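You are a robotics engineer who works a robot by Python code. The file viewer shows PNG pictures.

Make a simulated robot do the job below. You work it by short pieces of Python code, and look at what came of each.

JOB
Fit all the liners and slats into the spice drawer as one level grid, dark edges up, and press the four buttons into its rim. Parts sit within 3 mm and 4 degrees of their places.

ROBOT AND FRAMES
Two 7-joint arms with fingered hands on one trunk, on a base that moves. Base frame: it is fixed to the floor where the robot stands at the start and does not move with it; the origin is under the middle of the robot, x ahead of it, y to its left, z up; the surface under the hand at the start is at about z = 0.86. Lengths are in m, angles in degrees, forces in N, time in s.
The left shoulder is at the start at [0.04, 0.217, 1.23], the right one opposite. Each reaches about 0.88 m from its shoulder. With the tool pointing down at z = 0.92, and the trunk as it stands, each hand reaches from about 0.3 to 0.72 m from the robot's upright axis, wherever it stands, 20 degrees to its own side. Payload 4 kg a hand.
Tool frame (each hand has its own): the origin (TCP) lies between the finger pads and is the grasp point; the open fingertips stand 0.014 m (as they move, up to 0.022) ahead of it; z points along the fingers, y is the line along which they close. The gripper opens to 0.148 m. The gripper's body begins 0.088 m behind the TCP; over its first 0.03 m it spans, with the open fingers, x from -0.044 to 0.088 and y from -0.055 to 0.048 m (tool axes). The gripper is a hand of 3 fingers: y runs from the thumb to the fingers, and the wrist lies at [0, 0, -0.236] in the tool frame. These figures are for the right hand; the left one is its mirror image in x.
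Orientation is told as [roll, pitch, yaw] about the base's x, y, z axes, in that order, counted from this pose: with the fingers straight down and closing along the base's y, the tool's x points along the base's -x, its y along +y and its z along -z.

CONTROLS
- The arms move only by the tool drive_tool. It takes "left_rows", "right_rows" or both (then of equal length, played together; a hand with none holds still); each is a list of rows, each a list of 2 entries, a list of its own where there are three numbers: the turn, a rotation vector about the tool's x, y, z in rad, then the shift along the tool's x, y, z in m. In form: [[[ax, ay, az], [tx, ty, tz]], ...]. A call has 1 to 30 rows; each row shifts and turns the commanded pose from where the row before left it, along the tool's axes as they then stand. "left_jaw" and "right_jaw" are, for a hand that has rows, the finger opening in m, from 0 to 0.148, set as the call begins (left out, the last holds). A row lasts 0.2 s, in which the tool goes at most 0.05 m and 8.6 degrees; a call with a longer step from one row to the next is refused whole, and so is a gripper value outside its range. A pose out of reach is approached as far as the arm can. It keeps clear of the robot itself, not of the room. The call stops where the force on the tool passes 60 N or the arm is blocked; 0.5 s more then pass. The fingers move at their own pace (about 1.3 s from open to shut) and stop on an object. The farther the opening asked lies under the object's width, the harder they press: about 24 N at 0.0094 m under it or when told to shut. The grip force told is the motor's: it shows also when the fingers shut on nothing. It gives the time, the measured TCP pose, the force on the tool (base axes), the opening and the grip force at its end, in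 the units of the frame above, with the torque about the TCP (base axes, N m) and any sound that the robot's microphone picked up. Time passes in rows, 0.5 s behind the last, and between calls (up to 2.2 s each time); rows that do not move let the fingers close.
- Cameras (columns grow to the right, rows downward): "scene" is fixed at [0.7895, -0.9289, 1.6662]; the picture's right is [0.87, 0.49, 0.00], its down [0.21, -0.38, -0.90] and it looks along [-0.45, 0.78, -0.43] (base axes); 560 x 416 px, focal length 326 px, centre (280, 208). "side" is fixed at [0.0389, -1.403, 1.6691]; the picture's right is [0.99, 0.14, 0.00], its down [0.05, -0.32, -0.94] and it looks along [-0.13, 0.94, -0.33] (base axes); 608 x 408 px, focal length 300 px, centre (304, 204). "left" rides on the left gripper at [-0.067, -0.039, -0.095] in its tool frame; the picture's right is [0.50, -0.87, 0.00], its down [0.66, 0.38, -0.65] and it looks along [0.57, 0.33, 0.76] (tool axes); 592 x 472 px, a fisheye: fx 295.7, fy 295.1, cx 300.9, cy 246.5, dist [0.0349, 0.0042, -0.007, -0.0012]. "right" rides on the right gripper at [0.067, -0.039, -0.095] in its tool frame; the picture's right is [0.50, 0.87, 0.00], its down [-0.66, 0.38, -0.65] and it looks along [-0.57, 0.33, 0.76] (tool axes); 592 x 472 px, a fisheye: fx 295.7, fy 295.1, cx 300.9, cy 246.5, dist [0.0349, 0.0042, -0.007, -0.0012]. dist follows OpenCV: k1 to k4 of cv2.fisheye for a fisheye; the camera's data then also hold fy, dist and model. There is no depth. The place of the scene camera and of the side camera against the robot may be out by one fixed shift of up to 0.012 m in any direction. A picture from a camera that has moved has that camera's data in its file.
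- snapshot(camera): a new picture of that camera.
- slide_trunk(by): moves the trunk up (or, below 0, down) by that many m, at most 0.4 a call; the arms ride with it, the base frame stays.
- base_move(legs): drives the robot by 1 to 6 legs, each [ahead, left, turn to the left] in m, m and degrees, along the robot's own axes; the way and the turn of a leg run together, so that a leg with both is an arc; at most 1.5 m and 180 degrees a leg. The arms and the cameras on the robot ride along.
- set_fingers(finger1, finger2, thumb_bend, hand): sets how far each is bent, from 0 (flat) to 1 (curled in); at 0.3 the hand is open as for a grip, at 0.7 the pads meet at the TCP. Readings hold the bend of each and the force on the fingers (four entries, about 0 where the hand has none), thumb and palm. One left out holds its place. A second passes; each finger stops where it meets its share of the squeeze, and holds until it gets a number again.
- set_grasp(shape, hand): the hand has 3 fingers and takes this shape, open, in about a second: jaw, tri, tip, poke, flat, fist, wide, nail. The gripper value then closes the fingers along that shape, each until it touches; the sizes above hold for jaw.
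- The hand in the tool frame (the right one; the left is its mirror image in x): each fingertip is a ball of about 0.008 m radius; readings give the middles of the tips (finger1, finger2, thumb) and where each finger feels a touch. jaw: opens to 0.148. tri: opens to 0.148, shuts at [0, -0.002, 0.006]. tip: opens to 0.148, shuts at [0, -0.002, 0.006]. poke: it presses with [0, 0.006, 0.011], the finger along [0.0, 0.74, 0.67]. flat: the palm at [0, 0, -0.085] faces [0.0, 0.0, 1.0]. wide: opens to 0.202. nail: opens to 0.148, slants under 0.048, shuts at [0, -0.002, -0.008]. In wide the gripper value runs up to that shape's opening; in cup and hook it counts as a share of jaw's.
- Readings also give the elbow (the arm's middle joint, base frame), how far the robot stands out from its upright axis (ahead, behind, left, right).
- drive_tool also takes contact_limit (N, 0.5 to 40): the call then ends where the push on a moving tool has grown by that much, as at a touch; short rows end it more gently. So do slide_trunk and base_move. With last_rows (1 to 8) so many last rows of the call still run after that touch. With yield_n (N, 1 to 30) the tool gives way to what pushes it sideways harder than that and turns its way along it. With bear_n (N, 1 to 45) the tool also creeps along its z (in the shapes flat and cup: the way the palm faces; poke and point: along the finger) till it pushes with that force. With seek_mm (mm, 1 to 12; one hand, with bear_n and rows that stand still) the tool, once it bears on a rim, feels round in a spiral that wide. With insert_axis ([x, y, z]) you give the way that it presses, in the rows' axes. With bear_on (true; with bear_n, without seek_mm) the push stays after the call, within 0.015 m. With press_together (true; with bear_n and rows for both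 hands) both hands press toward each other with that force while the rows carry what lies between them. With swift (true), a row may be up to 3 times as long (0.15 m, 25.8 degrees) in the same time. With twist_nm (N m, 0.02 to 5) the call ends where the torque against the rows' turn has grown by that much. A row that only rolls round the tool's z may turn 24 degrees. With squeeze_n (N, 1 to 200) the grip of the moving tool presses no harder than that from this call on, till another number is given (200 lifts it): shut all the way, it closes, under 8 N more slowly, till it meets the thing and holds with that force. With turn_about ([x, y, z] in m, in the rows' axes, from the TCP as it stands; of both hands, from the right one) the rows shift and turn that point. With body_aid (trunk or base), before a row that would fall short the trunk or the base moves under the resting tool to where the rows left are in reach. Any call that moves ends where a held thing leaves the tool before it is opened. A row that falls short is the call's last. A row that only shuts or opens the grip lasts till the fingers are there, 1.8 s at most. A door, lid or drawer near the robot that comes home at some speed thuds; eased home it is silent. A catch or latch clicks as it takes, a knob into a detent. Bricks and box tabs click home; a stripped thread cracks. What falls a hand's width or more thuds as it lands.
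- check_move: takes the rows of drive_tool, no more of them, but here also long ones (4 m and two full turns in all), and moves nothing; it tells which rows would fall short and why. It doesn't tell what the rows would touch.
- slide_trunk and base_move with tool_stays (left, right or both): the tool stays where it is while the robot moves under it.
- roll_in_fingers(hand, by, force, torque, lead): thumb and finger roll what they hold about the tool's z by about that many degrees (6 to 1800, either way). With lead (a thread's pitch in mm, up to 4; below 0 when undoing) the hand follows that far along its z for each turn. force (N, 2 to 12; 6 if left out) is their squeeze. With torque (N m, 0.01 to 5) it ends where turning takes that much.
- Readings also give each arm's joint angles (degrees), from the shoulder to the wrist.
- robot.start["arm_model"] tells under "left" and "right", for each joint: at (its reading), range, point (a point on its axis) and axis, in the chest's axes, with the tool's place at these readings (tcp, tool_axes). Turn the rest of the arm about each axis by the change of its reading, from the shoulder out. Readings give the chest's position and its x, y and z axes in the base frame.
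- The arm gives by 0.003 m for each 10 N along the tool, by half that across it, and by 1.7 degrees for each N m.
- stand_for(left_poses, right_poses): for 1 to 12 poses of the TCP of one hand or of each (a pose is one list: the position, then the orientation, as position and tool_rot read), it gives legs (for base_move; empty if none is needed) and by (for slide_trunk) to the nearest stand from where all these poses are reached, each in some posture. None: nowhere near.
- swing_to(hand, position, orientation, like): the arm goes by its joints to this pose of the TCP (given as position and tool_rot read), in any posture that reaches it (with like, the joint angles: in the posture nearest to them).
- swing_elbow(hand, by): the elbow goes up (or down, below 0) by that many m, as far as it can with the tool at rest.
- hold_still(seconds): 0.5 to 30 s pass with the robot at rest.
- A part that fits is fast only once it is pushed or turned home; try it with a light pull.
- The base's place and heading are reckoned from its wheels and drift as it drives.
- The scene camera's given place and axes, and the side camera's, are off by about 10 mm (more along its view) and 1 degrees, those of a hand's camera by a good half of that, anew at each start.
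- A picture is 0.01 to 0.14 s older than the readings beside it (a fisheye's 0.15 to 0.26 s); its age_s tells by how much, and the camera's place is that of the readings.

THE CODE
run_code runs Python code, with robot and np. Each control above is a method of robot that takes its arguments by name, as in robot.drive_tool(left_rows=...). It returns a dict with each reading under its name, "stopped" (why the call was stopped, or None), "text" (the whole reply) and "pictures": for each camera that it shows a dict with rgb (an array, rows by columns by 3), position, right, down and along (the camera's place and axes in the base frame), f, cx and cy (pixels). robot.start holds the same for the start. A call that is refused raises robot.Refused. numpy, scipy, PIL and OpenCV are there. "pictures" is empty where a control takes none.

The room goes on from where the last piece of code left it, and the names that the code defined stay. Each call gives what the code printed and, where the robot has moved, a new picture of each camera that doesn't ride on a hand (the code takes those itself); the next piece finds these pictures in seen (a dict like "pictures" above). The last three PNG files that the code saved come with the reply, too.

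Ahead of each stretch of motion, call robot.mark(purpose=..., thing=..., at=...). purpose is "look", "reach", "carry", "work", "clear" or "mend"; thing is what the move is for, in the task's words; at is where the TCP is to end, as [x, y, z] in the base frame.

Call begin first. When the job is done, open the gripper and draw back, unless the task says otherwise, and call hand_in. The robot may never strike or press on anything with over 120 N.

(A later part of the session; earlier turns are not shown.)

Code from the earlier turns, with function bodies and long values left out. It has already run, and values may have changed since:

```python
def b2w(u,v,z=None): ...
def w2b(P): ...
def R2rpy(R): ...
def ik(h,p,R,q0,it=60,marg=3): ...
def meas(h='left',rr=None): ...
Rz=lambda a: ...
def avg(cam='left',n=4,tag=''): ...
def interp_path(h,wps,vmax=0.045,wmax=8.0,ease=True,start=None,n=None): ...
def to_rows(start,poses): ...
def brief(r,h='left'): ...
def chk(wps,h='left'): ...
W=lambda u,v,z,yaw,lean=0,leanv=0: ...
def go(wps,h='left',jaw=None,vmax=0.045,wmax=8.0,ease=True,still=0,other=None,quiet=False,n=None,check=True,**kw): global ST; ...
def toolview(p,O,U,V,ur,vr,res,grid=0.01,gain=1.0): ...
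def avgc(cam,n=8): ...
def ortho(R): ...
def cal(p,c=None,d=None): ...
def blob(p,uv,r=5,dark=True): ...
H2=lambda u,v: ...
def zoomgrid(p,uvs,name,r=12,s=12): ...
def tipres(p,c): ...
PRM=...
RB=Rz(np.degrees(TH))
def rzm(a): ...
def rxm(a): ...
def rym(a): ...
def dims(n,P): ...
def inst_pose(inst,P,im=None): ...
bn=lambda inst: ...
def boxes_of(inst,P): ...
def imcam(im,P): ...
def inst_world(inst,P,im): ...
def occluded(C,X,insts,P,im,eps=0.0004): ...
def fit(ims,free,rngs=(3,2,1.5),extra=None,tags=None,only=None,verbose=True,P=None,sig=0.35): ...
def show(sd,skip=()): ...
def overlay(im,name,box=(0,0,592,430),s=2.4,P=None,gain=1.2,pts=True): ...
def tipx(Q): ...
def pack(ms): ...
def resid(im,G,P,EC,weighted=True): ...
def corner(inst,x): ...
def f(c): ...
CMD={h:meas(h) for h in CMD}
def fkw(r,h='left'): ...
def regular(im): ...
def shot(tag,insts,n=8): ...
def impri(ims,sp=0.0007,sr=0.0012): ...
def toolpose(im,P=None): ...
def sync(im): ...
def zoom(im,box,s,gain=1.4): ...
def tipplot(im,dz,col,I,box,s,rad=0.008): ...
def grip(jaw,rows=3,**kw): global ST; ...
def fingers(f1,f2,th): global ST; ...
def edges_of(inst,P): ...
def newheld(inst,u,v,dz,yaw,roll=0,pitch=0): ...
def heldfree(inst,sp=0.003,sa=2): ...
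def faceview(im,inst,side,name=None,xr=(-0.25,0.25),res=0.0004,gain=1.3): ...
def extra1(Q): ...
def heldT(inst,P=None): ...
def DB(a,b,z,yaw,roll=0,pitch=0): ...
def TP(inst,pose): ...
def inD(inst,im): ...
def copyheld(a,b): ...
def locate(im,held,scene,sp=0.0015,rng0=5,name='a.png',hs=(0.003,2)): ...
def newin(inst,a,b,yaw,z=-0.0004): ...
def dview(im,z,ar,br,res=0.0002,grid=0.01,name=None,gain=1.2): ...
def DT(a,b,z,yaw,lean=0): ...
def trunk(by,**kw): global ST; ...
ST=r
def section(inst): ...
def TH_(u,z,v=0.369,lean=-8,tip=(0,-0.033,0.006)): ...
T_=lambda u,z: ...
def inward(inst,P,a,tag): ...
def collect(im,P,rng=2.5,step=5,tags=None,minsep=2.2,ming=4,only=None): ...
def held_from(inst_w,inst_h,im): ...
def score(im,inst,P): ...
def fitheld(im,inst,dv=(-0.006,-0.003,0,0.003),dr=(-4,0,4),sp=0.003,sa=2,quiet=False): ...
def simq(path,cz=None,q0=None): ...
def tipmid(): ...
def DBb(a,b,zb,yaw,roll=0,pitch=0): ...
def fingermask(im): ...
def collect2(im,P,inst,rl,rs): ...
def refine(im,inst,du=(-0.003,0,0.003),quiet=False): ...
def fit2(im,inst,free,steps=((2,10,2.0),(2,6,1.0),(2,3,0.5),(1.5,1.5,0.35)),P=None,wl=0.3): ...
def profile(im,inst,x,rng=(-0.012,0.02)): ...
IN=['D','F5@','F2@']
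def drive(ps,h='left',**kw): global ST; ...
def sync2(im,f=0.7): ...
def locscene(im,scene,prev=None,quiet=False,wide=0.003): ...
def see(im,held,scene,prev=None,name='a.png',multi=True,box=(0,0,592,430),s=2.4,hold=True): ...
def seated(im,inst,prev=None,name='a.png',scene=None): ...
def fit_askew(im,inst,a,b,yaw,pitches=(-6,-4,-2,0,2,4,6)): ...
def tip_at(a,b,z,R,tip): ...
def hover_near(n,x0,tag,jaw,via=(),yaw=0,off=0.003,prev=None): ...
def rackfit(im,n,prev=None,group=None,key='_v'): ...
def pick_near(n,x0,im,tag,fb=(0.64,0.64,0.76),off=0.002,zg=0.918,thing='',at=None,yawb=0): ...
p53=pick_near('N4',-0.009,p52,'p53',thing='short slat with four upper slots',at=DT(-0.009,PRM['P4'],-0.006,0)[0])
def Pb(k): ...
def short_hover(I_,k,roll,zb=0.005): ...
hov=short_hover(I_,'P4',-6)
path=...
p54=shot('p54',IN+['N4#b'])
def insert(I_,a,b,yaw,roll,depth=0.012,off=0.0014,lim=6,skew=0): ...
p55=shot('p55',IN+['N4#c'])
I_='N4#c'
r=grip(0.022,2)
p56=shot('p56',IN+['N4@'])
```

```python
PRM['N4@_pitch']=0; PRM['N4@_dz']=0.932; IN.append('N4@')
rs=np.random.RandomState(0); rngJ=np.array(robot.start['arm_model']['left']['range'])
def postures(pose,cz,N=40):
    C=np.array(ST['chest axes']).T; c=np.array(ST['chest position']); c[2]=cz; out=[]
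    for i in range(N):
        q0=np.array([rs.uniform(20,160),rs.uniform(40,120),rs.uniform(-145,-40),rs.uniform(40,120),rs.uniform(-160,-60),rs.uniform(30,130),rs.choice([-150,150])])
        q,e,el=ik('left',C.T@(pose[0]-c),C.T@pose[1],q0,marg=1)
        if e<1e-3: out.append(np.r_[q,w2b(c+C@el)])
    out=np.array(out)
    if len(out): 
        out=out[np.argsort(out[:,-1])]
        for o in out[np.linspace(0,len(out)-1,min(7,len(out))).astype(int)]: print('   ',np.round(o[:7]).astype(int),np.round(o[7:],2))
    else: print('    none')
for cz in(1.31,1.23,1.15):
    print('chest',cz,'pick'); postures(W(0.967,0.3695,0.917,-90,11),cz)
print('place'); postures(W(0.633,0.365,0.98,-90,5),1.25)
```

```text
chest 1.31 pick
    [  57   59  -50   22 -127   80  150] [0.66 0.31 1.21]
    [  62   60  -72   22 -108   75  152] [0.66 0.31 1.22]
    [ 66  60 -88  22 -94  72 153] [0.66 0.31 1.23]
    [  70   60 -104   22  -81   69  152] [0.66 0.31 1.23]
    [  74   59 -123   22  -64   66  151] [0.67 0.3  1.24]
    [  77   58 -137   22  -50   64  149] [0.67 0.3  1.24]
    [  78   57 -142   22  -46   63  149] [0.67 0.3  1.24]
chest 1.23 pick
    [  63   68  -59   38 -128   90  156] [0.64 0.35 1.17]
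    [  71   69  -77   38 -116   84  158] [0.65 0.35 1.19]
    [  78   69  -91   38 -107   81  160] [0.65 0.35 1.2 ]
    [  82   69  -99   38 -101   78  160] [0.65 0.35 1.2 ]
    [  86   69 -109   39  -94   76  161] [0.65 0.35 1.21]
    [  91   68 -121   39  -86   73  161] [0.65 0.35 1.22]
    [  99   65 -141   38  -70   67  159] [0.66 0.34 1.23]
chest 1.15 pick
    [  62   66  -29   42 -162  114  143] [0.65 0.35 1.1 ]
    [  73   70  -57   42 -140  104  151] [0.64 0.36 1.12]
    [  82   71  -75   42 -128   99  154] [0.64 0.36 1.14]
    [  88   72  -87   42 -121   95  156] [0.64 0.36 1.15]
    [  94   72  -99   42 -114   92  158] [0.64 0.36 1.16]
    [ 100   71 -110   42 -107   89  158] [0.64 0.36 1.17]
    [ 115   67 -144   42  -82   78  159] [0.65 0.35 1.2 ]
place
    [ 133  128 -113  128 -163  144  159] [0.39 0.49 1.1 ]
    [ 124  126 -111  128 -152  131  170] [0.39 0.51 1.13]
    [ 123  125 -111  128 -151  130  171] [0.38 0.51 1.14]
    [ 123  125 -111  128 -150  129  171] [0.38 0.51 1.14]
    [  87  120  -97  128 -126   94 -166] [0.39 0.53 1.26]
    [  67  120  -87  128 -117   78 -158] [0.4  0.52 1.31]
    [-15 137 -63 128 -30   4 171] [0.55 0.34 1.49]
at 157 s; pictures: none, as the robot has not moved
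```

```python
def chk2(wps,dz=0,h='left',quiet=False):
    ps=[(np.array(p)+[0,0,dz],R) for p,R in wps]
    t=robot.check_move(**{h+'_rows':to_rows(CMD[h],ps)})['text']; print(t.split('\nleft fingertips')[0]); return t
def route(zc=0):
    return [W(0.61,0.357,0.98,10),W(0.65,0.36,0.99,60),W(0.70,0.36,0.99,110),W(0.75,0.36,0.99,160),W(0.80,0.365,0.99,210,3),W(0.87,0.365,0.985,250,7),W(0.95,0.3695,0.97,270,11),W(0.967,0.3695,0.95,270,11),W(0.967,0.3695,0.917,270,11),W(0.967,0.3695,1.0,270,11),
      W(0.9,0.368,1.005,270,7),W(0.83,0.367,1.005,270,5),W(0.76,0.366,1.005,270,5),W(0.70,0.365,1.005,270,5),W(0.66,0.365,1.0,270,5),W(0.628,0.365,0.99,273,5),W(0.628,0.365,0.97,273,0),W(0.628,0.365,0.945,273,5)]
for dz in(0,0.04,0.08,0.12): print('chest',round(ST['chest position'][2]-dz,3)); chk2(route(),dz)
for cz in(1.31,1.22,1.15):
    for z in(0.99,0.945):
        print('chest',cz,'z',z); postures(W(0.628,0.365,z,-90,3),cz,30)
```

```text
chest 1.313
every row is in reach
chest 1.273
every row is in reach
chest 1.233
every row is in reach
chest 1.193
every row is in reach
chest 1.31 z 0.99
    [ 134  131 -122  126 -163  135  162] [0.38 0.49 1.14]
    [ 130  129 -121  126 -157  128  168] [0.38 0.5  1.16]
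    [ 128  128 -121  126 -154  126  171] [0.38 0.5  1.17]
    [ 128  128 -121  126 -154  125  171] [0.38 0.5  1.17]
    [ 100  120 -113  126 -133   95 -167] [0.39 0.52 1.27]
    [  74  117 -100  126 -122   75 -156] [0.41 0.52 1.34]
    [-24 131 -58 126 -26  -2 171] [0.59 0.35 1.5 ]
chest 1.31 z 0.945
    [ 135  133 -129  123 -162  125  167] [0.37 0.48 1.13]
    [ 132  132 -129  123 -158  121  170] [0.37 0.49 1.14]
    [ 132  132 -129  123 -158  120  171] [0.37 0.49 1.15]
    [ 132  132 -129  123 -158  120  171] [0.37 0.49 1.15]
    [  90  116 -118  123 -130   77 -156] [0.41 0.52 1.3 ]
    [  27  111  -80  123 -117   41 -134] [0.5  0.48 1.41]
    [-34 125 -52 123 -22  -8 171] [0.61 0.35 1.46]
chest 1.22 z 0.99
    [ 129  123 -105  128 -161  152  156] [0.41 0.5  1.1 ]
    [ 117  122 -101  128 -146  134  170] [0.4  0.52 1.14]
    [ 116  122 -100  128 -145  134  171] [0.4  0.52 1.14]
    [ 116  122 -100  128 -145  133  171] [0.4  0.52 1.14]
    [  85  121  -87  128 -123  103 -171] [0.39 0.53 1.23]
    [  72  121  -81  128 -116   92 -166] [0.39 0.52 1.27]
    [  49  124  -72  128 -105   72 -160] [0.4  0.5  1.35]
chest 1.22 z 0.945
    [ 133  127 -114  127 -163  145  158] [0.39 0.49 1.08]
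    [ 125  125 -112  127 -152  133  169] [0.39 0.51 1.1 ]
    [ 123  125 -112  127 -150  131  170] [0.39 0.51 1.11]
    [ 123  125 -112  127 -150  130  171] [0.39 0.51 1.11]
    [  97  121 -102  127 -131  103 -171] [0.39 0.52 1.19]
    [  87  120  -97  127 -126   95 -167] [0.39 0.53 1.22]
    [-16 136 -62 127 -30   6 171] [0.55 0.34 1.45]
chest 1.15 z 0.99
    [ 119  117  -89  126 -160  163  150] [0.42 0.51 1.08]
    [ 114  117  -86  126 -150  153  159] [0.42 0.52 1.1 ]
    [ 102  118  -80  126 -137  138  170] [0.41 0.52 1.13]
    [ 101  118  -79  126 -136  137  171] [0.41 0.52 1.13]
    [  61  125  -63  126 -107   97 -171] [0.38 0.51 1.25]
    [  61  125  -63  126 -107   96 -171] [0.38 0.51 1.25]
    [  42  132  -59  126  -92   75 -168] [0.38 0.48 1.33]
chest 1.15 z 0.945
    [ 127  121 -101  128 -162  158  152] [0.41 0.51 1.05]
    [ 116  120  -95  128 -146  140  167] [0.4  0.52 1.08]
    [ 112  120  -94  128 -142  136  170] [0.4  0.52 1.09]
    [ 111  120  -93  128 -142  135  171] [0.4  0.52 1.09]
    [  78  121  -78  128 -118  103 -171] [0.39 0.52 1.19]
    [  67  123  -74  128 -112   93 -167] [0.39 0.52 1.22]
    [  41  128  -66  128  -97   68 -161] [0.4  0.49 1.31]
at 157 s; pictures: scene, side
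```

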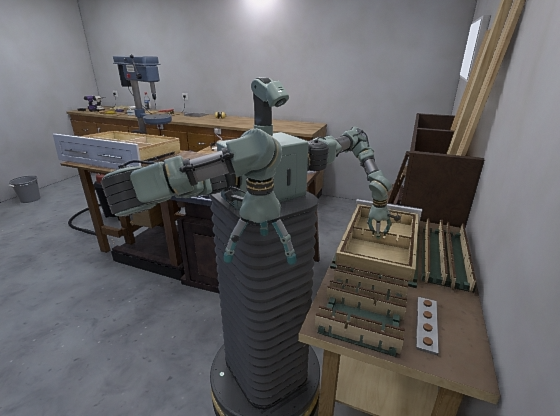

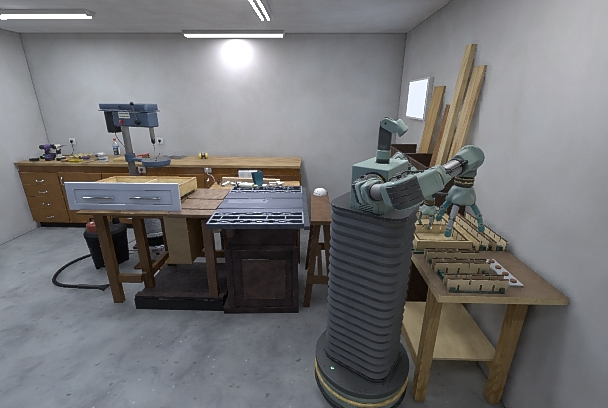

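```python
sync2(p56,0.5)
FR=['F1','F3','F4','F6']
for n in FR: PRM[n+'_roll']=0.
p0,R_=CMD['left']
robot.mark(purpose='reach',thing='long slat with six upper slots',at=[float(x) for x in b2w(0.967,0.3695,0.918)])
path=[(p0+b2w(0,0.003,0.008),R_),(p0+b2w(0,0.004,0.045),R_),W(0.66,0.36,1.0,60),W(0.73,0.36,1.02,130),W(0.82,0.365,1.03,200,4),W(0.91,0.368,1.03,255,9),W(0.955,0.3695,1.028,269.7,11)]
r=go(path,jaw=0.022,vmax=0.04,wmax=8.3)
r=trunk(-0.07)
p57=shot('p57',IN+FR)
locscene(p57,IN+FR); overlay(p57,'a.png',gain=1.3); print(w2b(toolpose(p57)[0]))
```

```text
sync by [ 0.5 -1.4  0. ] [-0.05 -0.12 -0.03]
t 163.9 stop=None  uvz [0.8742 0.3687 1.0285] rpy [   5.8    3.7 -126.4]  err mm [ 0.   1.9 -1.5] deg [0.07 0.17 0.32]
   F [ 0.2 -0.5  0.1] M [-0.01  0.04  0.03] w 0.0233 gf 0.1 ff [0.0, 0.0, 0.0, 0.0, 0.0, 0.2] q [111.7, 88.1, -122.3, 75.3, -114.1, 86.9, 139.2] chest z 1.3129
   >> left joints allow a turn about the tool's z of: [310.0, -30.0]
t 165.6 stop=None  uvz [0.9546 0.3723 1.0268] rpy [ 10.8   0.2 -90.2]  err mm [-0.4  2.8 -1.2] deg [0.14 0.2  0.09]
   F [-0.1 -0.3  0.9] M [ 0.04 -0.03 -0.02] w 0.0233 gf 0.0 ff [0.1, 0.0, 0.0, 0.0, 0.0, 0.0] q [98.7, 74.2, -120.2, 50.2, -96.7, 75.6, 166.4] chest z 1.3194
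   >> left joints allow a turn about the tool's z of: [340.0, 0.0]
t 167.2 stop=None  uvz [0.9534 0.3707 0.956 ] rpy [ 10.8   0.3 -90.2]  err mm [-1.6  1.2 -2. ] deg [0.24 0.2  0.1 ]
   F [-0.1 -1.   0.2] M [ 0.01 -0.   -0.02] w 0.0233 gf 0.1 ff [0.0, 0.1, 0.0, 0.0, 0.0, 0.1] q [99.9, 74.0, -122.5, 50.3, -95.4, 74.8, 166.6] chest z 1.2526
   tips [[-0.0165, 0.0099, 0.0062], [0.0164, 0.0098, 0.0059], [0.0003, -0.0172, 0.0058]] touch None
p57 scene scores [319, 319] med 0.26
i_p57_0=-0.35(0.06)  i_p57_1=0.12(0.09)  i_p57_2=0.07(0.03)  i_p57_3=-1.78(0.15)  i_p57_4=-4.00(0.12)  i_p57_5=2.49(0.13)
[0.9515 0.367  0.958 ]
at 167 s; pictures: scene, side, a.png
```

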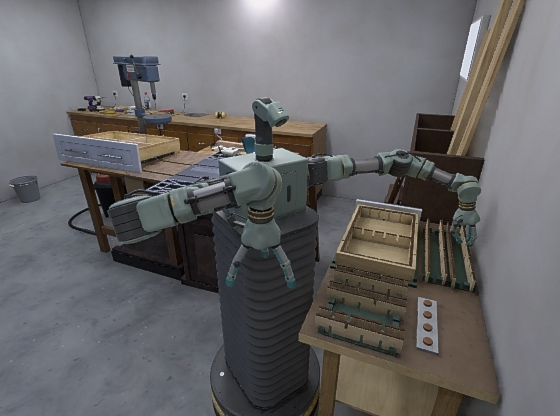

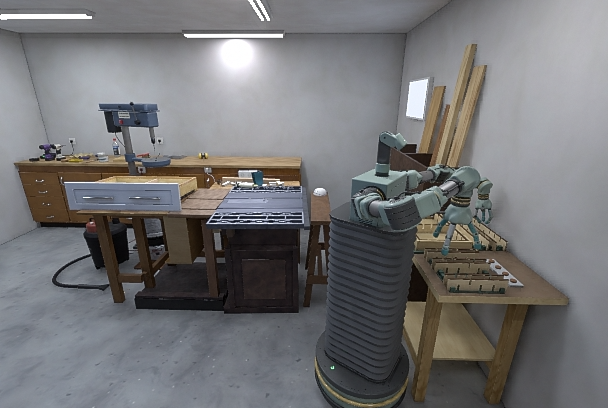

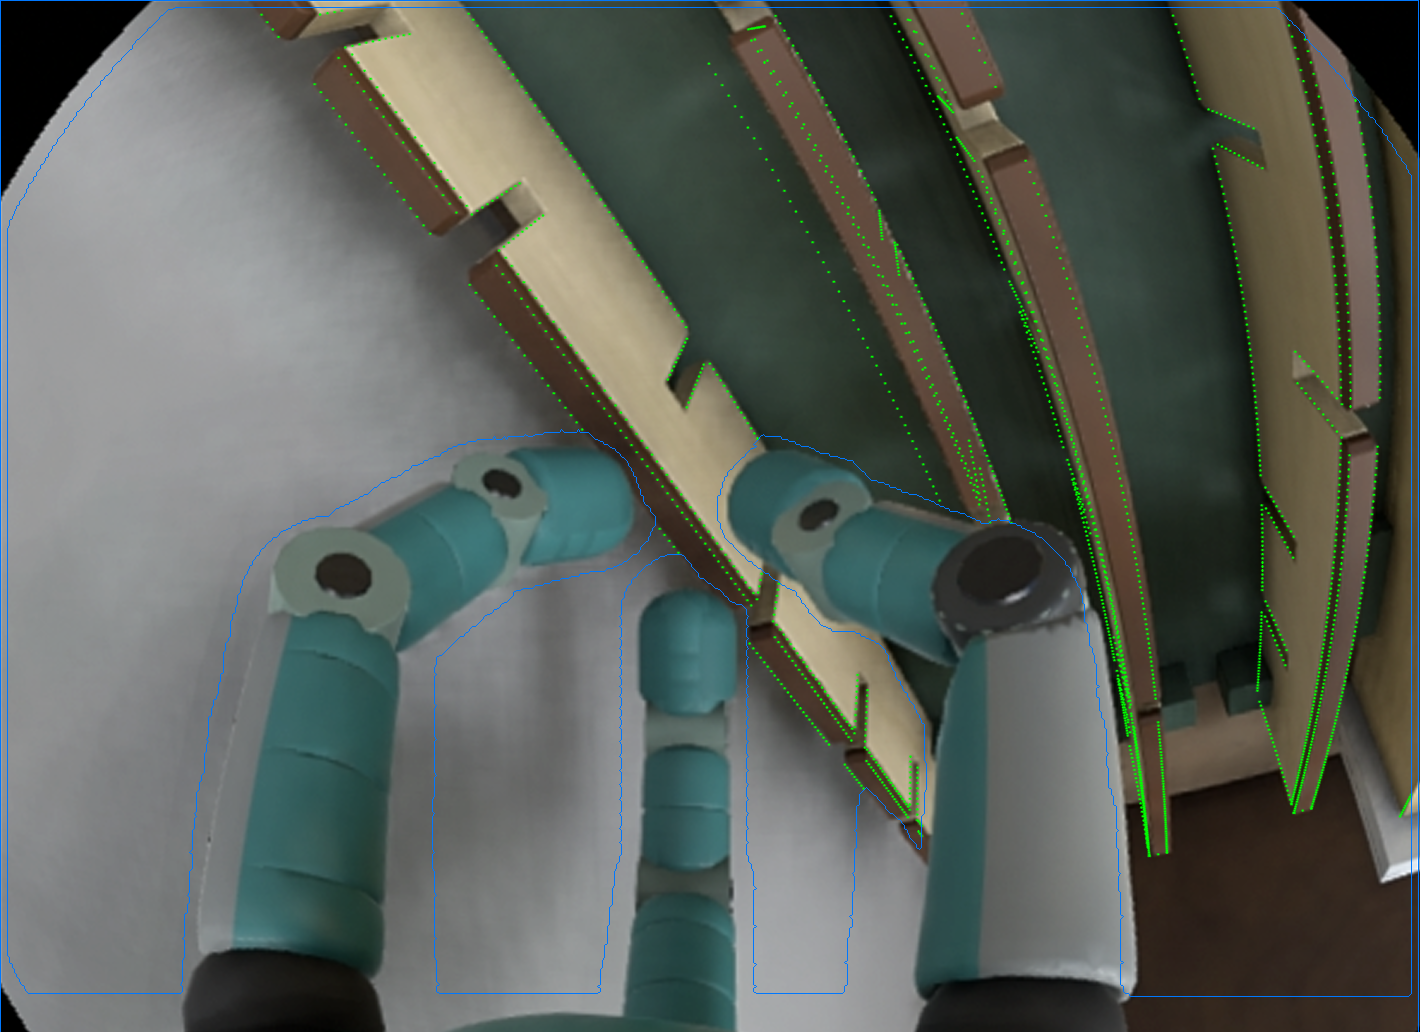

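```python
PRM['F4_roll']=-3.8; PRM['F4_u']=0.9024
def rackfit_far(im,n,prev=None):
    locscene(im,IN+FR,prev,quiet=True)
    for m in FR:
        if abs(PRM[m+'_u']-PRM[n+'_u'])<0.11:
            res=[]; sgn=-1 if abs(PRM[m+'_yaw']-90)<45 else 1
            foot=PRM[m+'_u']+sgn*0.059*np.sin(np.radians(PRM[m+'_roll']))
            for ro in(-4.5,-2,0,2,4.5):
                P=dict(PRM); P[m+'_roll']=ro; P[m+'_u']=foot-sgn*0.059*np.sin(np.radians(ro))
                try: fit([im],{m+'_u':0.002,m+'_roll':2,m+'_v':0.001},rngs=(5,3,2),only=[m],verbose=False,P=P); res.append((score(im,m,P),P[m+'_u'],P[m+'_roll'],P[m+'_v']))
                except Exception as e: pass
            if res: b=max(res); PRM[m+'_u'],PRM[m+'_roll'],PRM[m+'_v']=b[1:]
    locscene(im,IN+FR,im)
    print(' '.join('%s %.1f %.1f roll %.1f;'%(m,PRM[m+'_u']*1e3,PRM[m+'_v']*1e3,PRM[m+'_roll']) for m in FR)); overlay(im,'a.png',gain=1.4)
rackfit_far(p57,'F6')
sync2(p57,0.9)
u=PRM['F6_u']; v=PRM['F6_v']
r=go([W(u+0.0005,v,0.945,269.7,12.5),W(u+0.001,v,0.930,269.7,12.5),W(u-0.0005,v,0.917,269.7,12.5)],vmax=0.005,contact_limit=3,ease=False)
print(r['left_fingertips'],r.get('left_touch'))
p58=shot('p58',IN+FR); rackfit_far(p58,'F6',p57); print(w2b(toolpose(p58)[0]))
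```

```text
p57 scene scores [432, 432, 432] med 0.19
i_p57_0=-0.33(0.05)  i_p57_1=0.06(0.05)  i_p57_2=0.03(0.02)  i_p57_3=-1.89(0.08)  i_p57_4=-4.08(0.10)  i_p57_5=2.56(0.08)
F1 814.1 363.8 roll 0.0; F3 875.0 374.3 roll 0.3; F4 911.1 359.1 roll 3.6; F6 969.4 369.7 roll 0.2;
sync by [-3.2 -2.3  0.1] [-0.11  0.3   0.13]
t 170.5 stop=None  uvz [0.9705 0.3738 0.9164] rpy [ 12.6   0.1 -90.3]  err mm [ 1.6  4.1 -0.6] deg [ 0.03 -0.1  -0.01]
   F [ 0.2  0.4 -0.2] M [-0.01  0.02  0.  ] w 0.0233 gf 0.1 ff [0.1, 0.0, 0.0, 0.0, 0.1, 0.0] q [87.5, 69.3, -118.2, 40.2, -84.9, 67.3, 162.4] chest z 1.2526
   >> left joints allow a turn about the tool's z of: [330.0, -10.0]
[[-0.0165, 0.0099, 0.0062], [0.0164, 0.0098, 0.0059], [0.0003, -0.0172, 0.0058]] None
p58 scene scores [442, 442, 442] med 0.15
i_p58_0=-0.31(0.04)  i_p58_1=0.10(0.03)  i_p58_2=-0.02(0.02)  i_p58_3=-1.41(0.02)  i_p58_4=-3.77(0.07)  i_p58_5=-0.05(0.05)
F1 814.1 363.8 roll 0.0; F3 875.1 374.2 roll 0.2; F4 902.4 359.5 roll -5.4; F6 969.3 369.7 roll 0.1;
[0.9689 0.3695 0.9156]
at 170 s; pictures: scene, side, a.png
```

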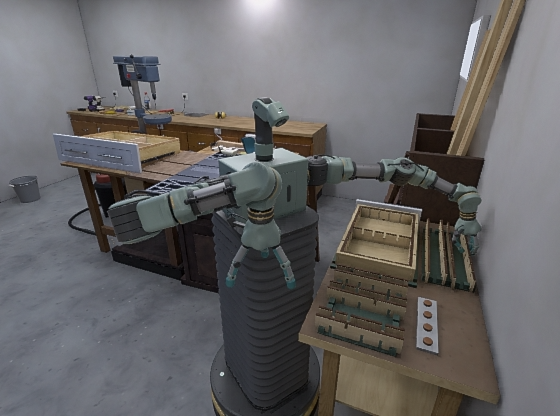

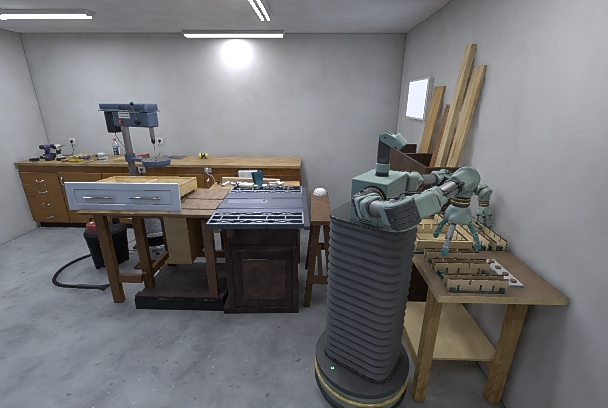

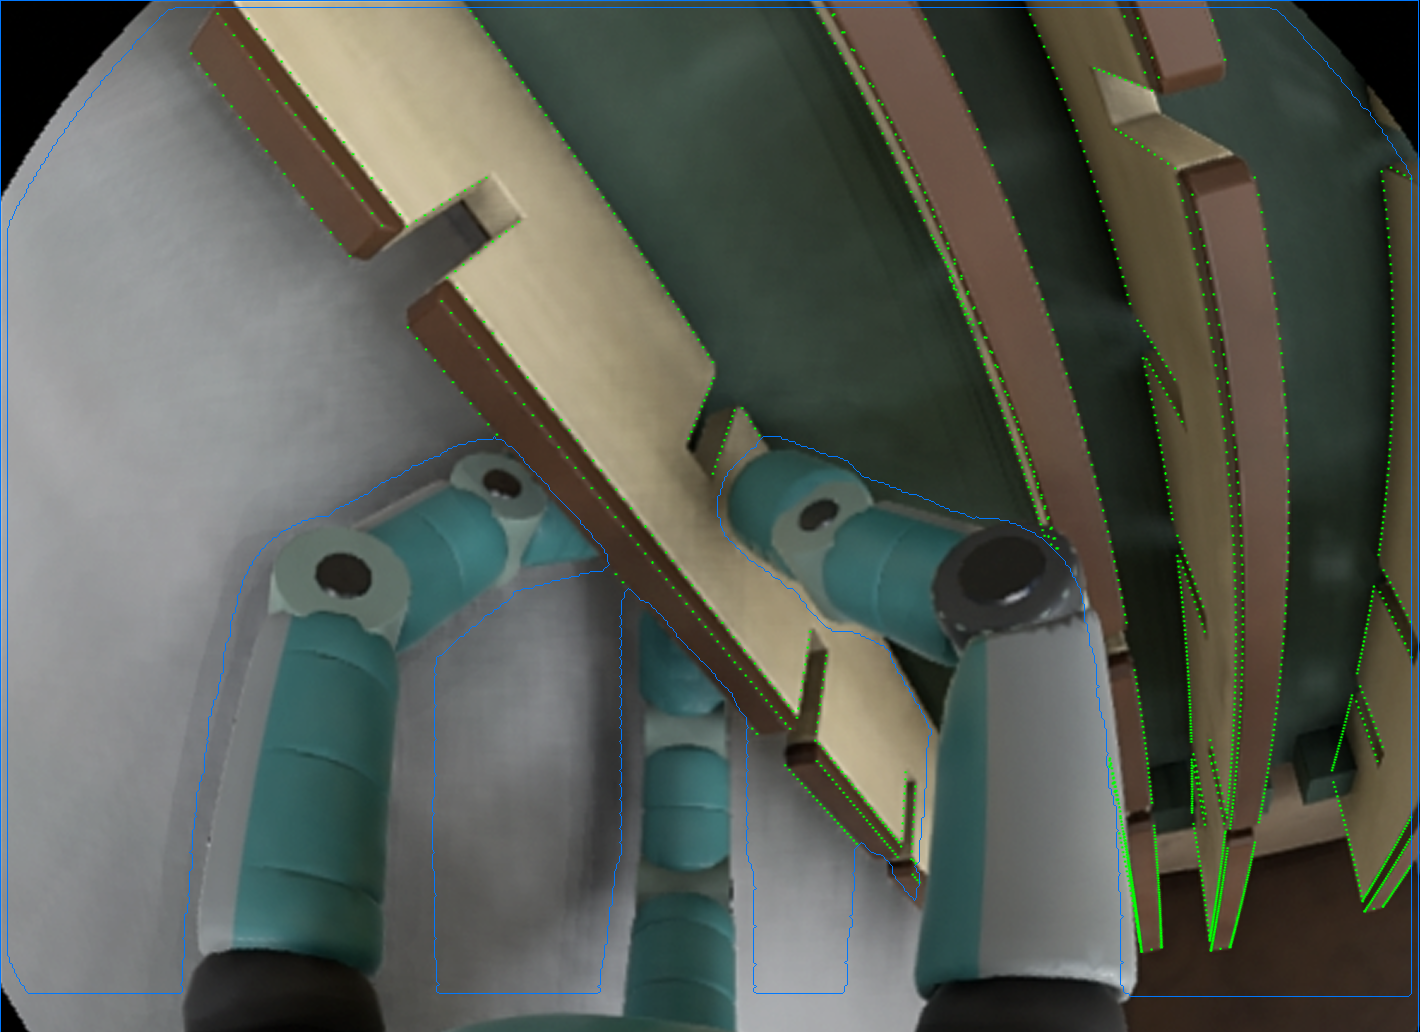

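```python
sync2(p58,0.9)
r=fingers(0.64,0.64,0.755)
robot.mark(purpose='carry',thing='long slat with six upper slots',at=[float(x) for x in DT(PRM['Qc'],0,0.015,270)[0]])
u=PRM['F6_u']; v=PRM['F6_v']
ps=[W(u-0.003,v,0.9162,269.7,10.5),W(u-0.0045,v,0.918,269.7,8.5)]+[W(u-0.0045,v,0.918+z,269.7,8) for z in(0.004,0.009,0.014,0.019,0.025)]
r=drive(ps); print(r['left_bend'],r['left_fingertips'],r.get('left_touch'))
FR.remove('F6')
newheld('F6#a',0,tipmid()+0.002,0.010,180,5,0)
p59=shot('p59',IN+FR+['F6#a'])
fitheld(p59,'F6#a',dv=(-0.002,0,0.002,0.004),dr=(-8,-4,0,4,8),quiet=True)
see(p59,'F6#a',IN+FR,p58,multi=False)
```

```text
sync by [ 0.1 -0.1 -1.2] [-0.28  0.02  0.02]
t 171.8 stop=None  uvz [0.9693 0.3727 0.9157] rpy [ 12.6   0.2 -90.3]  err mm [ 0.3  3.1 -0.1] deg [ 0.42 -0.12 -0.02]
   F [-2.6  0.1  0.2] M [0.05 0.1  0.01] w 0.0102 gf 22.1 ff [10.3, 10.0, 0.0, 0.1, 23.2, 0.0] q [87.9, 69.7, -118.4, 41.2, -85.5, 67.1, 163.2] chest z 1.2526
   bend [0.63, 0.63, 0.7] tips [[-0.0167, 0.0114, 0.0065], [0.0173, 0.0116, 0.0073], [0.0, -0.0072, 0.006]] touch [[-0.0171, 0.0067, 0.0056], [0.0172, 0.0066, 0.0051], [-0.0003, -0.0012, 0.0067]]
t 173.6 stop=None  uvz [0.9666 0.3737 0.9423] rpy [  8.2   0.5 -90.3]  err mm [ 1.8  4.  -0.7] deg [ 0.46 -0.2  -0.  ]
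   F [-0.9  0.1 -1.3] M [ 0.01  0.03 -0.01] w 0.0097 gf 19.8 ff [9.7, 9.5, 0.1, 0.0, 19.2, 0.1] q [91.5, 66.7, -120.5, 34.5, -87.3, 78.0, 155.9] chest z 1.2526
   >> left joints allow a turn about the tool's z of: [320.0, -10.0]
[0.64, 0.63, 0.7] [[-0.0174, 0.011, 0.0054], [0.017, 0.0112, 0.0056], [0.0, -0.0072, 0.006]] [[-0.0172, 0.0056, 0.0046], [0.0164, 0.0044, 0.0061], [-0.0001, -0.0032, 0.0068]]
p59 scene scores [352, 352, 305] med 0.11
i_p59_0=-0.35(0.07)  i_p59_1=0.07(0.04)  i_p59_2=0.01(0.03)  i_p59_3=-2.19(0.05)  i_p59_4=-5.21(0.17)  i_p59_5=1.28(0.17)
scores [(108, 38), (108, 38), (108, 38)]
F6#a_u=-0.92(0.05)  F6#a_v=4.06(0.05)  F6#a_dz=9.04(0.11)  F6#a_yaw=180.36(0.03)  F6#a_roll=4.60(0.08)  F6#a_pitch=0.40(0.09)
F6#a in the drawer: mm [351.89   6.95  19.43] yaw 90.31 pitch 0.27 roll -3.49  bottom ends [ 356.7 -224.2  -38.6] [354.2 237.6 -40.7]
at 174 s; pictures: scene, side, a.png
```

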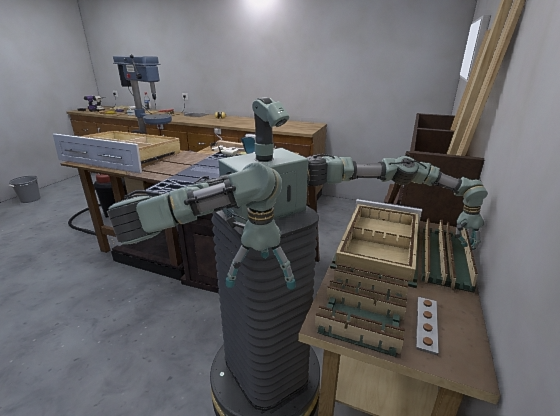

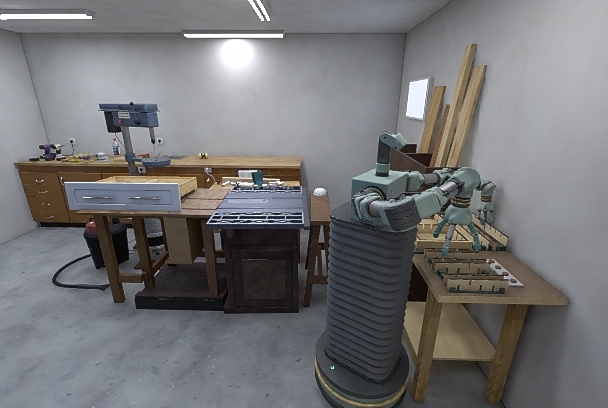

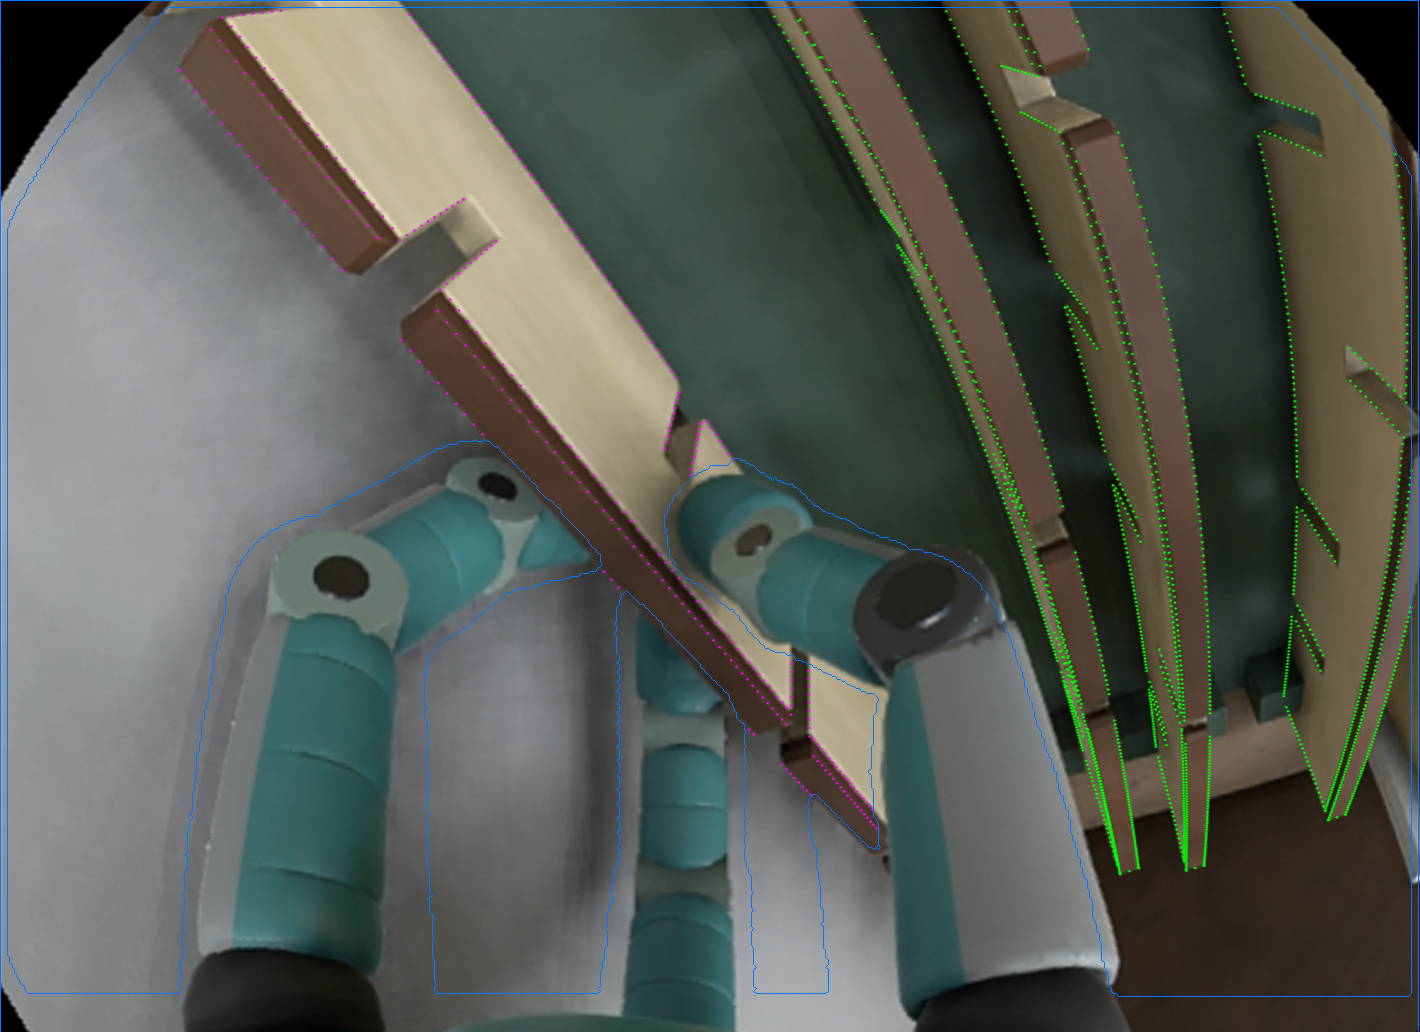

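```python
sync2(p59,0.7)
def Qline(k):
    """a (at the middle) and skew of the line through the two short liners' grooves"""
    oD,RD=inst_pose('D',PRM); e=[RD.T@(inst_pose(n,PRM)[0]+inst_pose(n,PRM)[1]@np.array([PRM[k],0,0])-oD) for n in('N3@','N7@')]
    return (e[0][0]+e[1][0])/2,np.degrees(np.arctan2(e[0][0]-e[1][0],e[1][1]-e[0][1]))
aq,sk=Qline('Qc'); print(aq,sk)
I_='F6#a'; p0,R_=CMD['left']
def route(roll):
    return [(p0+b2w(-0.002,0,0.035),R_),TP(I_,DBb(0.335,0.003,0.012,90,roll=-2)),TP(I_,DBb(0.25,0.0,0.022,90,roll=0)),TP(I_,DBb(0.05,0.0,0.018,90+sk,roll=roll*0.8)),TP(I_,DBb(aq-0.002*np.sign(roll),0.0,0.006,90+sk,roll=roll))]
for ro in(6,-6):
    print(ro,R2rpy(RB.T@route(ro)[-1][1])); chk(route(ro)+[TP(I_,DBb(aq,0.0,-0.01,90+sk,roll=ro/3)),TP(I_,DBb(aq,0.0,-0.038,90+sk,roll=0))])
    for dy in(2,4): chk(route(ro)+[TP(I_,DBb(aq,0.0,0.004,90+sk+dy,roll=ro))])
```

```text
sync by [-0.4 -0.4 -0.2] [ 0.09 -0.06 -0.  ]
0.01583582411471047 0.2114874684645223
6 [ -1.4011   0.3901 -90.4658]
every row is in reach
left fingertips at the last pose, as now bent (base frame): [[0.595, 0.426, 0.938], [0.591, 0.46, 0.938], [0.575, 0.441, 0.936]]
every row is in reach
left fingertips at the last pose, as now bent (base frame): [[0.6, 0.426, 0.979], [0.595, 0.46, 0.979], [0.579, 0.441, 0.979]]
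every row is in reach
left fingertips at the last pose, as now bent (base frame): [[0.6, 0.427, 0.979], [0.594, 0.461, 0.979], [0.58, 0.441, 0.98]]
-6 [ 10.599    0.4582 -90.3767]
every row is in reach
left fingertips at the last pose, as now bent (base frame): [[0.595, 0.426, 0.938], [0.591, 0.46, 0.938], [0.575, 0.441, 0.937]]
every row is in reach
left fingertips at the last pose, as now bent (base frame): [[0.59, 0.425, 0.98], [0.585, 0.459, 0.981], [0.57, 0.439, 0.977]]
every row is in reach
left fingertips at the last pose, as now bent (base frame): [[0.591, 0.426, 0.981], [0.585, 0.459, 0.981], [0.571, 0.439, 0.977]]
at 174 s; pictures: scene, side
```

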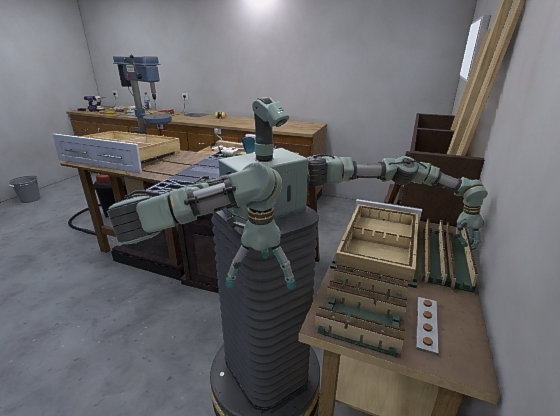

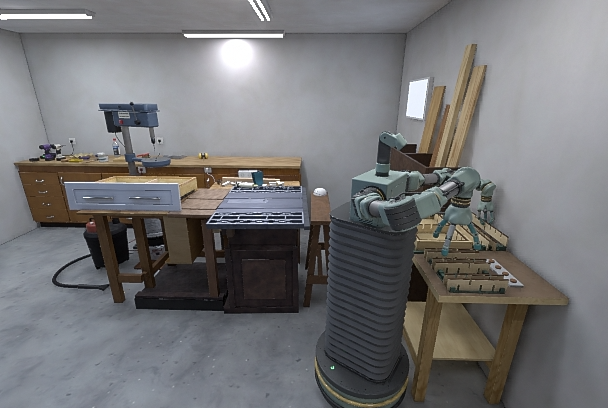

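```python
r=go(route(6),vmax=0.025)
copyheld('F6#a','F6#b')
p60=shot('p60',IN+['F6#b'])
see(p60,'F6#b',IN); print(r['left_bend'],r['left_fingertips'])
```

```text
t 177.5 stop=None  uvz [0.633  0.3671 0.9881] rpy [ -1.1   0.9 -90.4]  err mm [ 2.1  3.  -0.6] deg [ 0.51 -0.3   0.06]
   F [-0.9  0.2 -1.1] M [-0.01  0.   -0.04] w 0.0096 gf 19.3 ff [9.6, 9.4, 0.0, 0.0, 19.1, 0.0] q [113.6, 120.3, -105.6, 124.8, -142.5, 127.9, 173.4] chest z 1.2474
   >> left joints allow a turn about the tool's z of: [360.0, -10.0]
p60 scene scores [401, 400] med 0.13
i_p60_0=-0.04(0.03)  i_p60_1=-0.28(0.05)  i_p60_2=-0.02(0.02)  i_p60_3=-2.14(0.16)  i_p60_4=-2.12(0.07)  i_p60_5=0.84(0.06)
scores [(73, 29), (73, 29), (66, 23)]
F6#b_u=-1.16(0.06)  F6#b_v=3.00(0.07)  F6#b_dz=8.15(0.18)  F6#b_yaw=180.31(0.04)  F6#b_roll=1.06(0.14)  F6#b_pitch=0.77(0.11)
F6#b in the drawer: mm [18.27  1.35 64.58] yaw 90.20 pitch -0.07 roll 1.96  bottom ends [  17.  -229.5    5.1] [ 15.5 232.3   5.7]
[0.64, 0.63, 0.7] [[-0.0153, 0.0111, 0.0055], [0.017, 0.0112, 0.0056], [0.0, -0.0072, 0.006]]
at 177 s; pictures: scene, side, a.png
```

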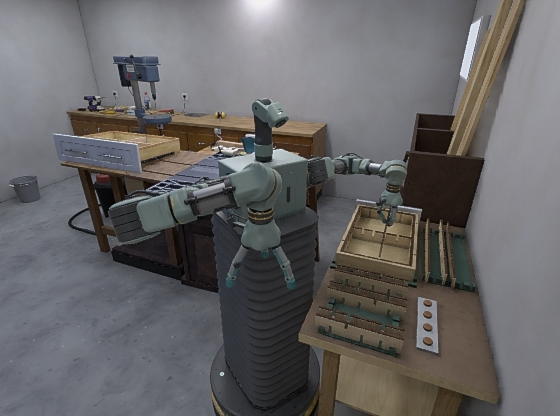

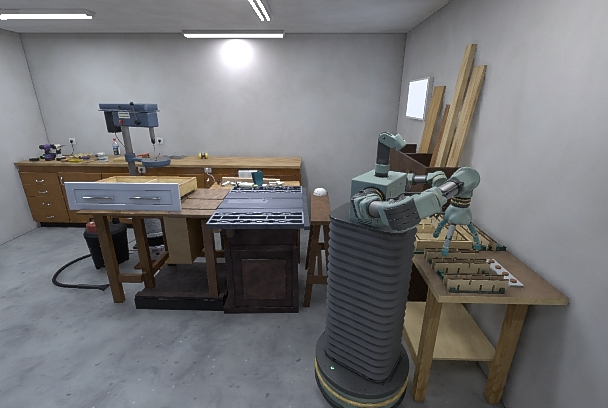

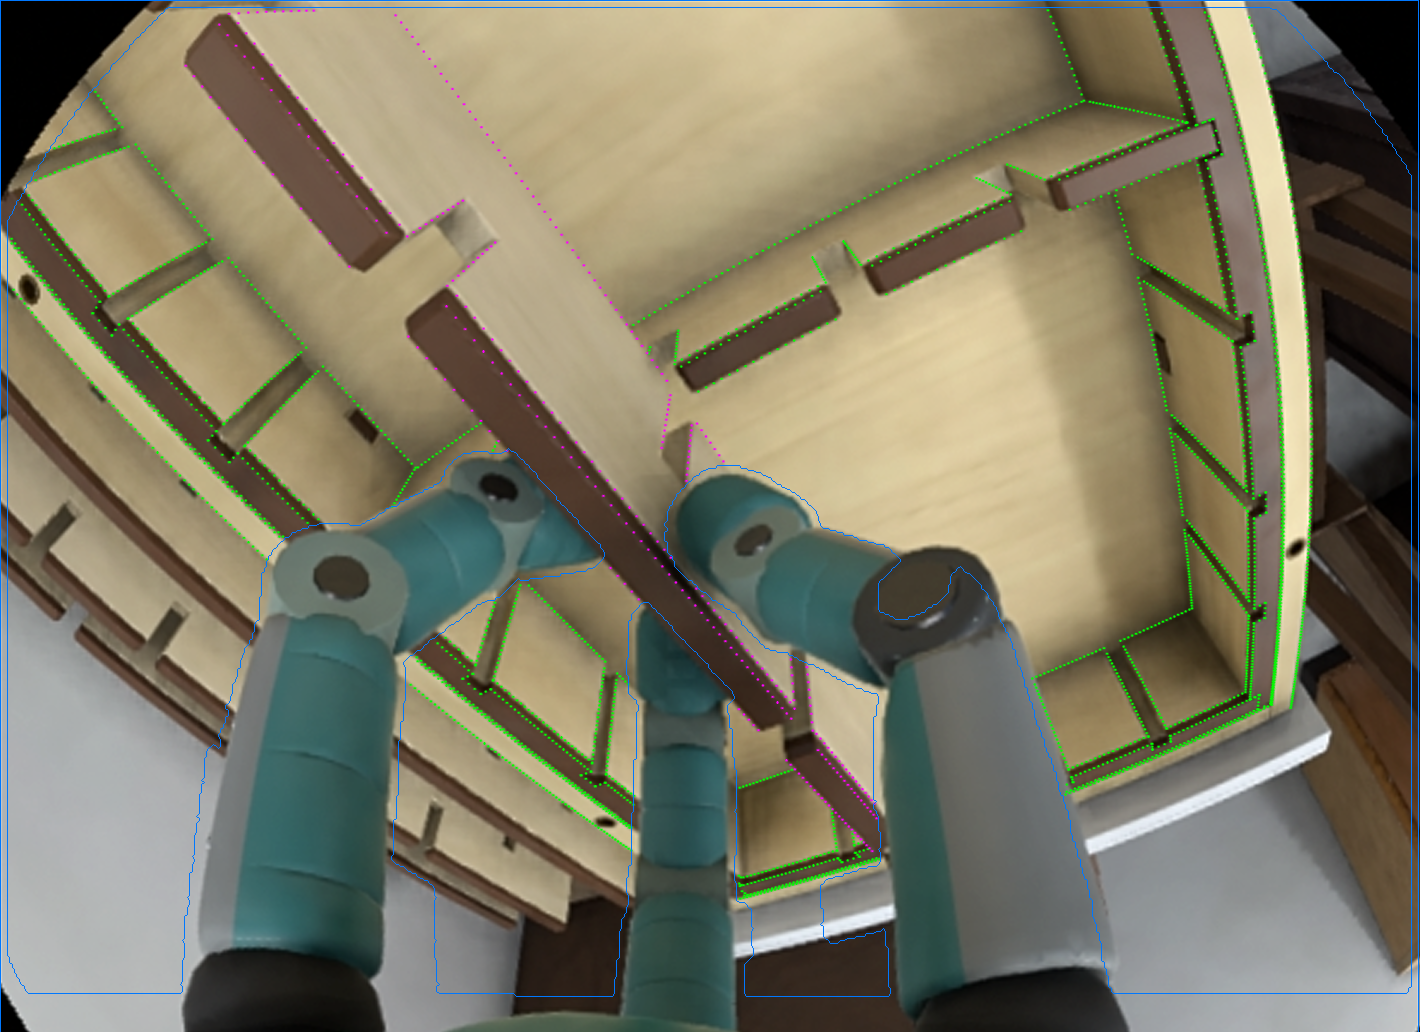

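```python
sync2(p60,0.9)
r=insert('F6#b',aq,-0.0003,90,5,off=0.0015,skew=sk,lim=5)
copyheld('F6#b','F6#c')
p61=shot('p61',IN+['F6#c'])
see(p61,'F6#c',IN,p60); print(r['left_bend'],r['left_fingertips'])
```

```text
sync by [-0.5  1.   0.5] [ 0.4  -0.44  0.02]
t 181.2 stop=None  uvz [0.6322 0.3661 0.9709] rpy [ -0.5   0.7 -90.4]  err mm [ 3.   2.5 -0.9] deg [-0.07  0.3   0.02]
   F [ 0.3  0.2 -1.1] M [-0.02  0.    0.04] w 0.0096 gf 19.4 ff [9.7, 9.4, 0.0, 0.1, 19.5, 0.1] q [118.1, 122.1, -111.1, 124.9, -145.6, 126.9, 173.1] chest z 1.2495
   >> left joints allow a turn about the tool's z of: [360.0, -10.0]
p61 scene scores [445, 445, 445] med 0.14
i_p61_0=-0.13(0.03)  i_p61_1=-0.06(0.05)  i_p61_2=-0.05(0.02)  i_p61_3=-2.83(0.13)  i_p61_4=-2.90(0.06)  i_p61_5=1.00(0.05)
scores [(67, 28), (67, 28), (63, 23)]
F6#c_u=-1.23(0.07)  F6#c_v=3.01(0.07)  F6#c_dz=8.03(0.19)  F6#c_yaw=180.25(0.04)  F6#c_roll=1.07(0.17)  F6#c_pitch=0.86(0.12)
F6#c in the drawer: mm [16.63 -0.22 46.32] yaw 90.13 pitch 0.32 roll 1.54  bottom ends [  15.6 -231.5  -11.6] [ 14.5 230.4 -14.1]
[0.64, 0.63, 0.7] [[-0.0153, 0.0111, 0.0055], [0.017, 0.0112, 0.0056], [0.0, -0.0072, 0.006]]
at 181 s; pictures: scene, side, a.png
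```

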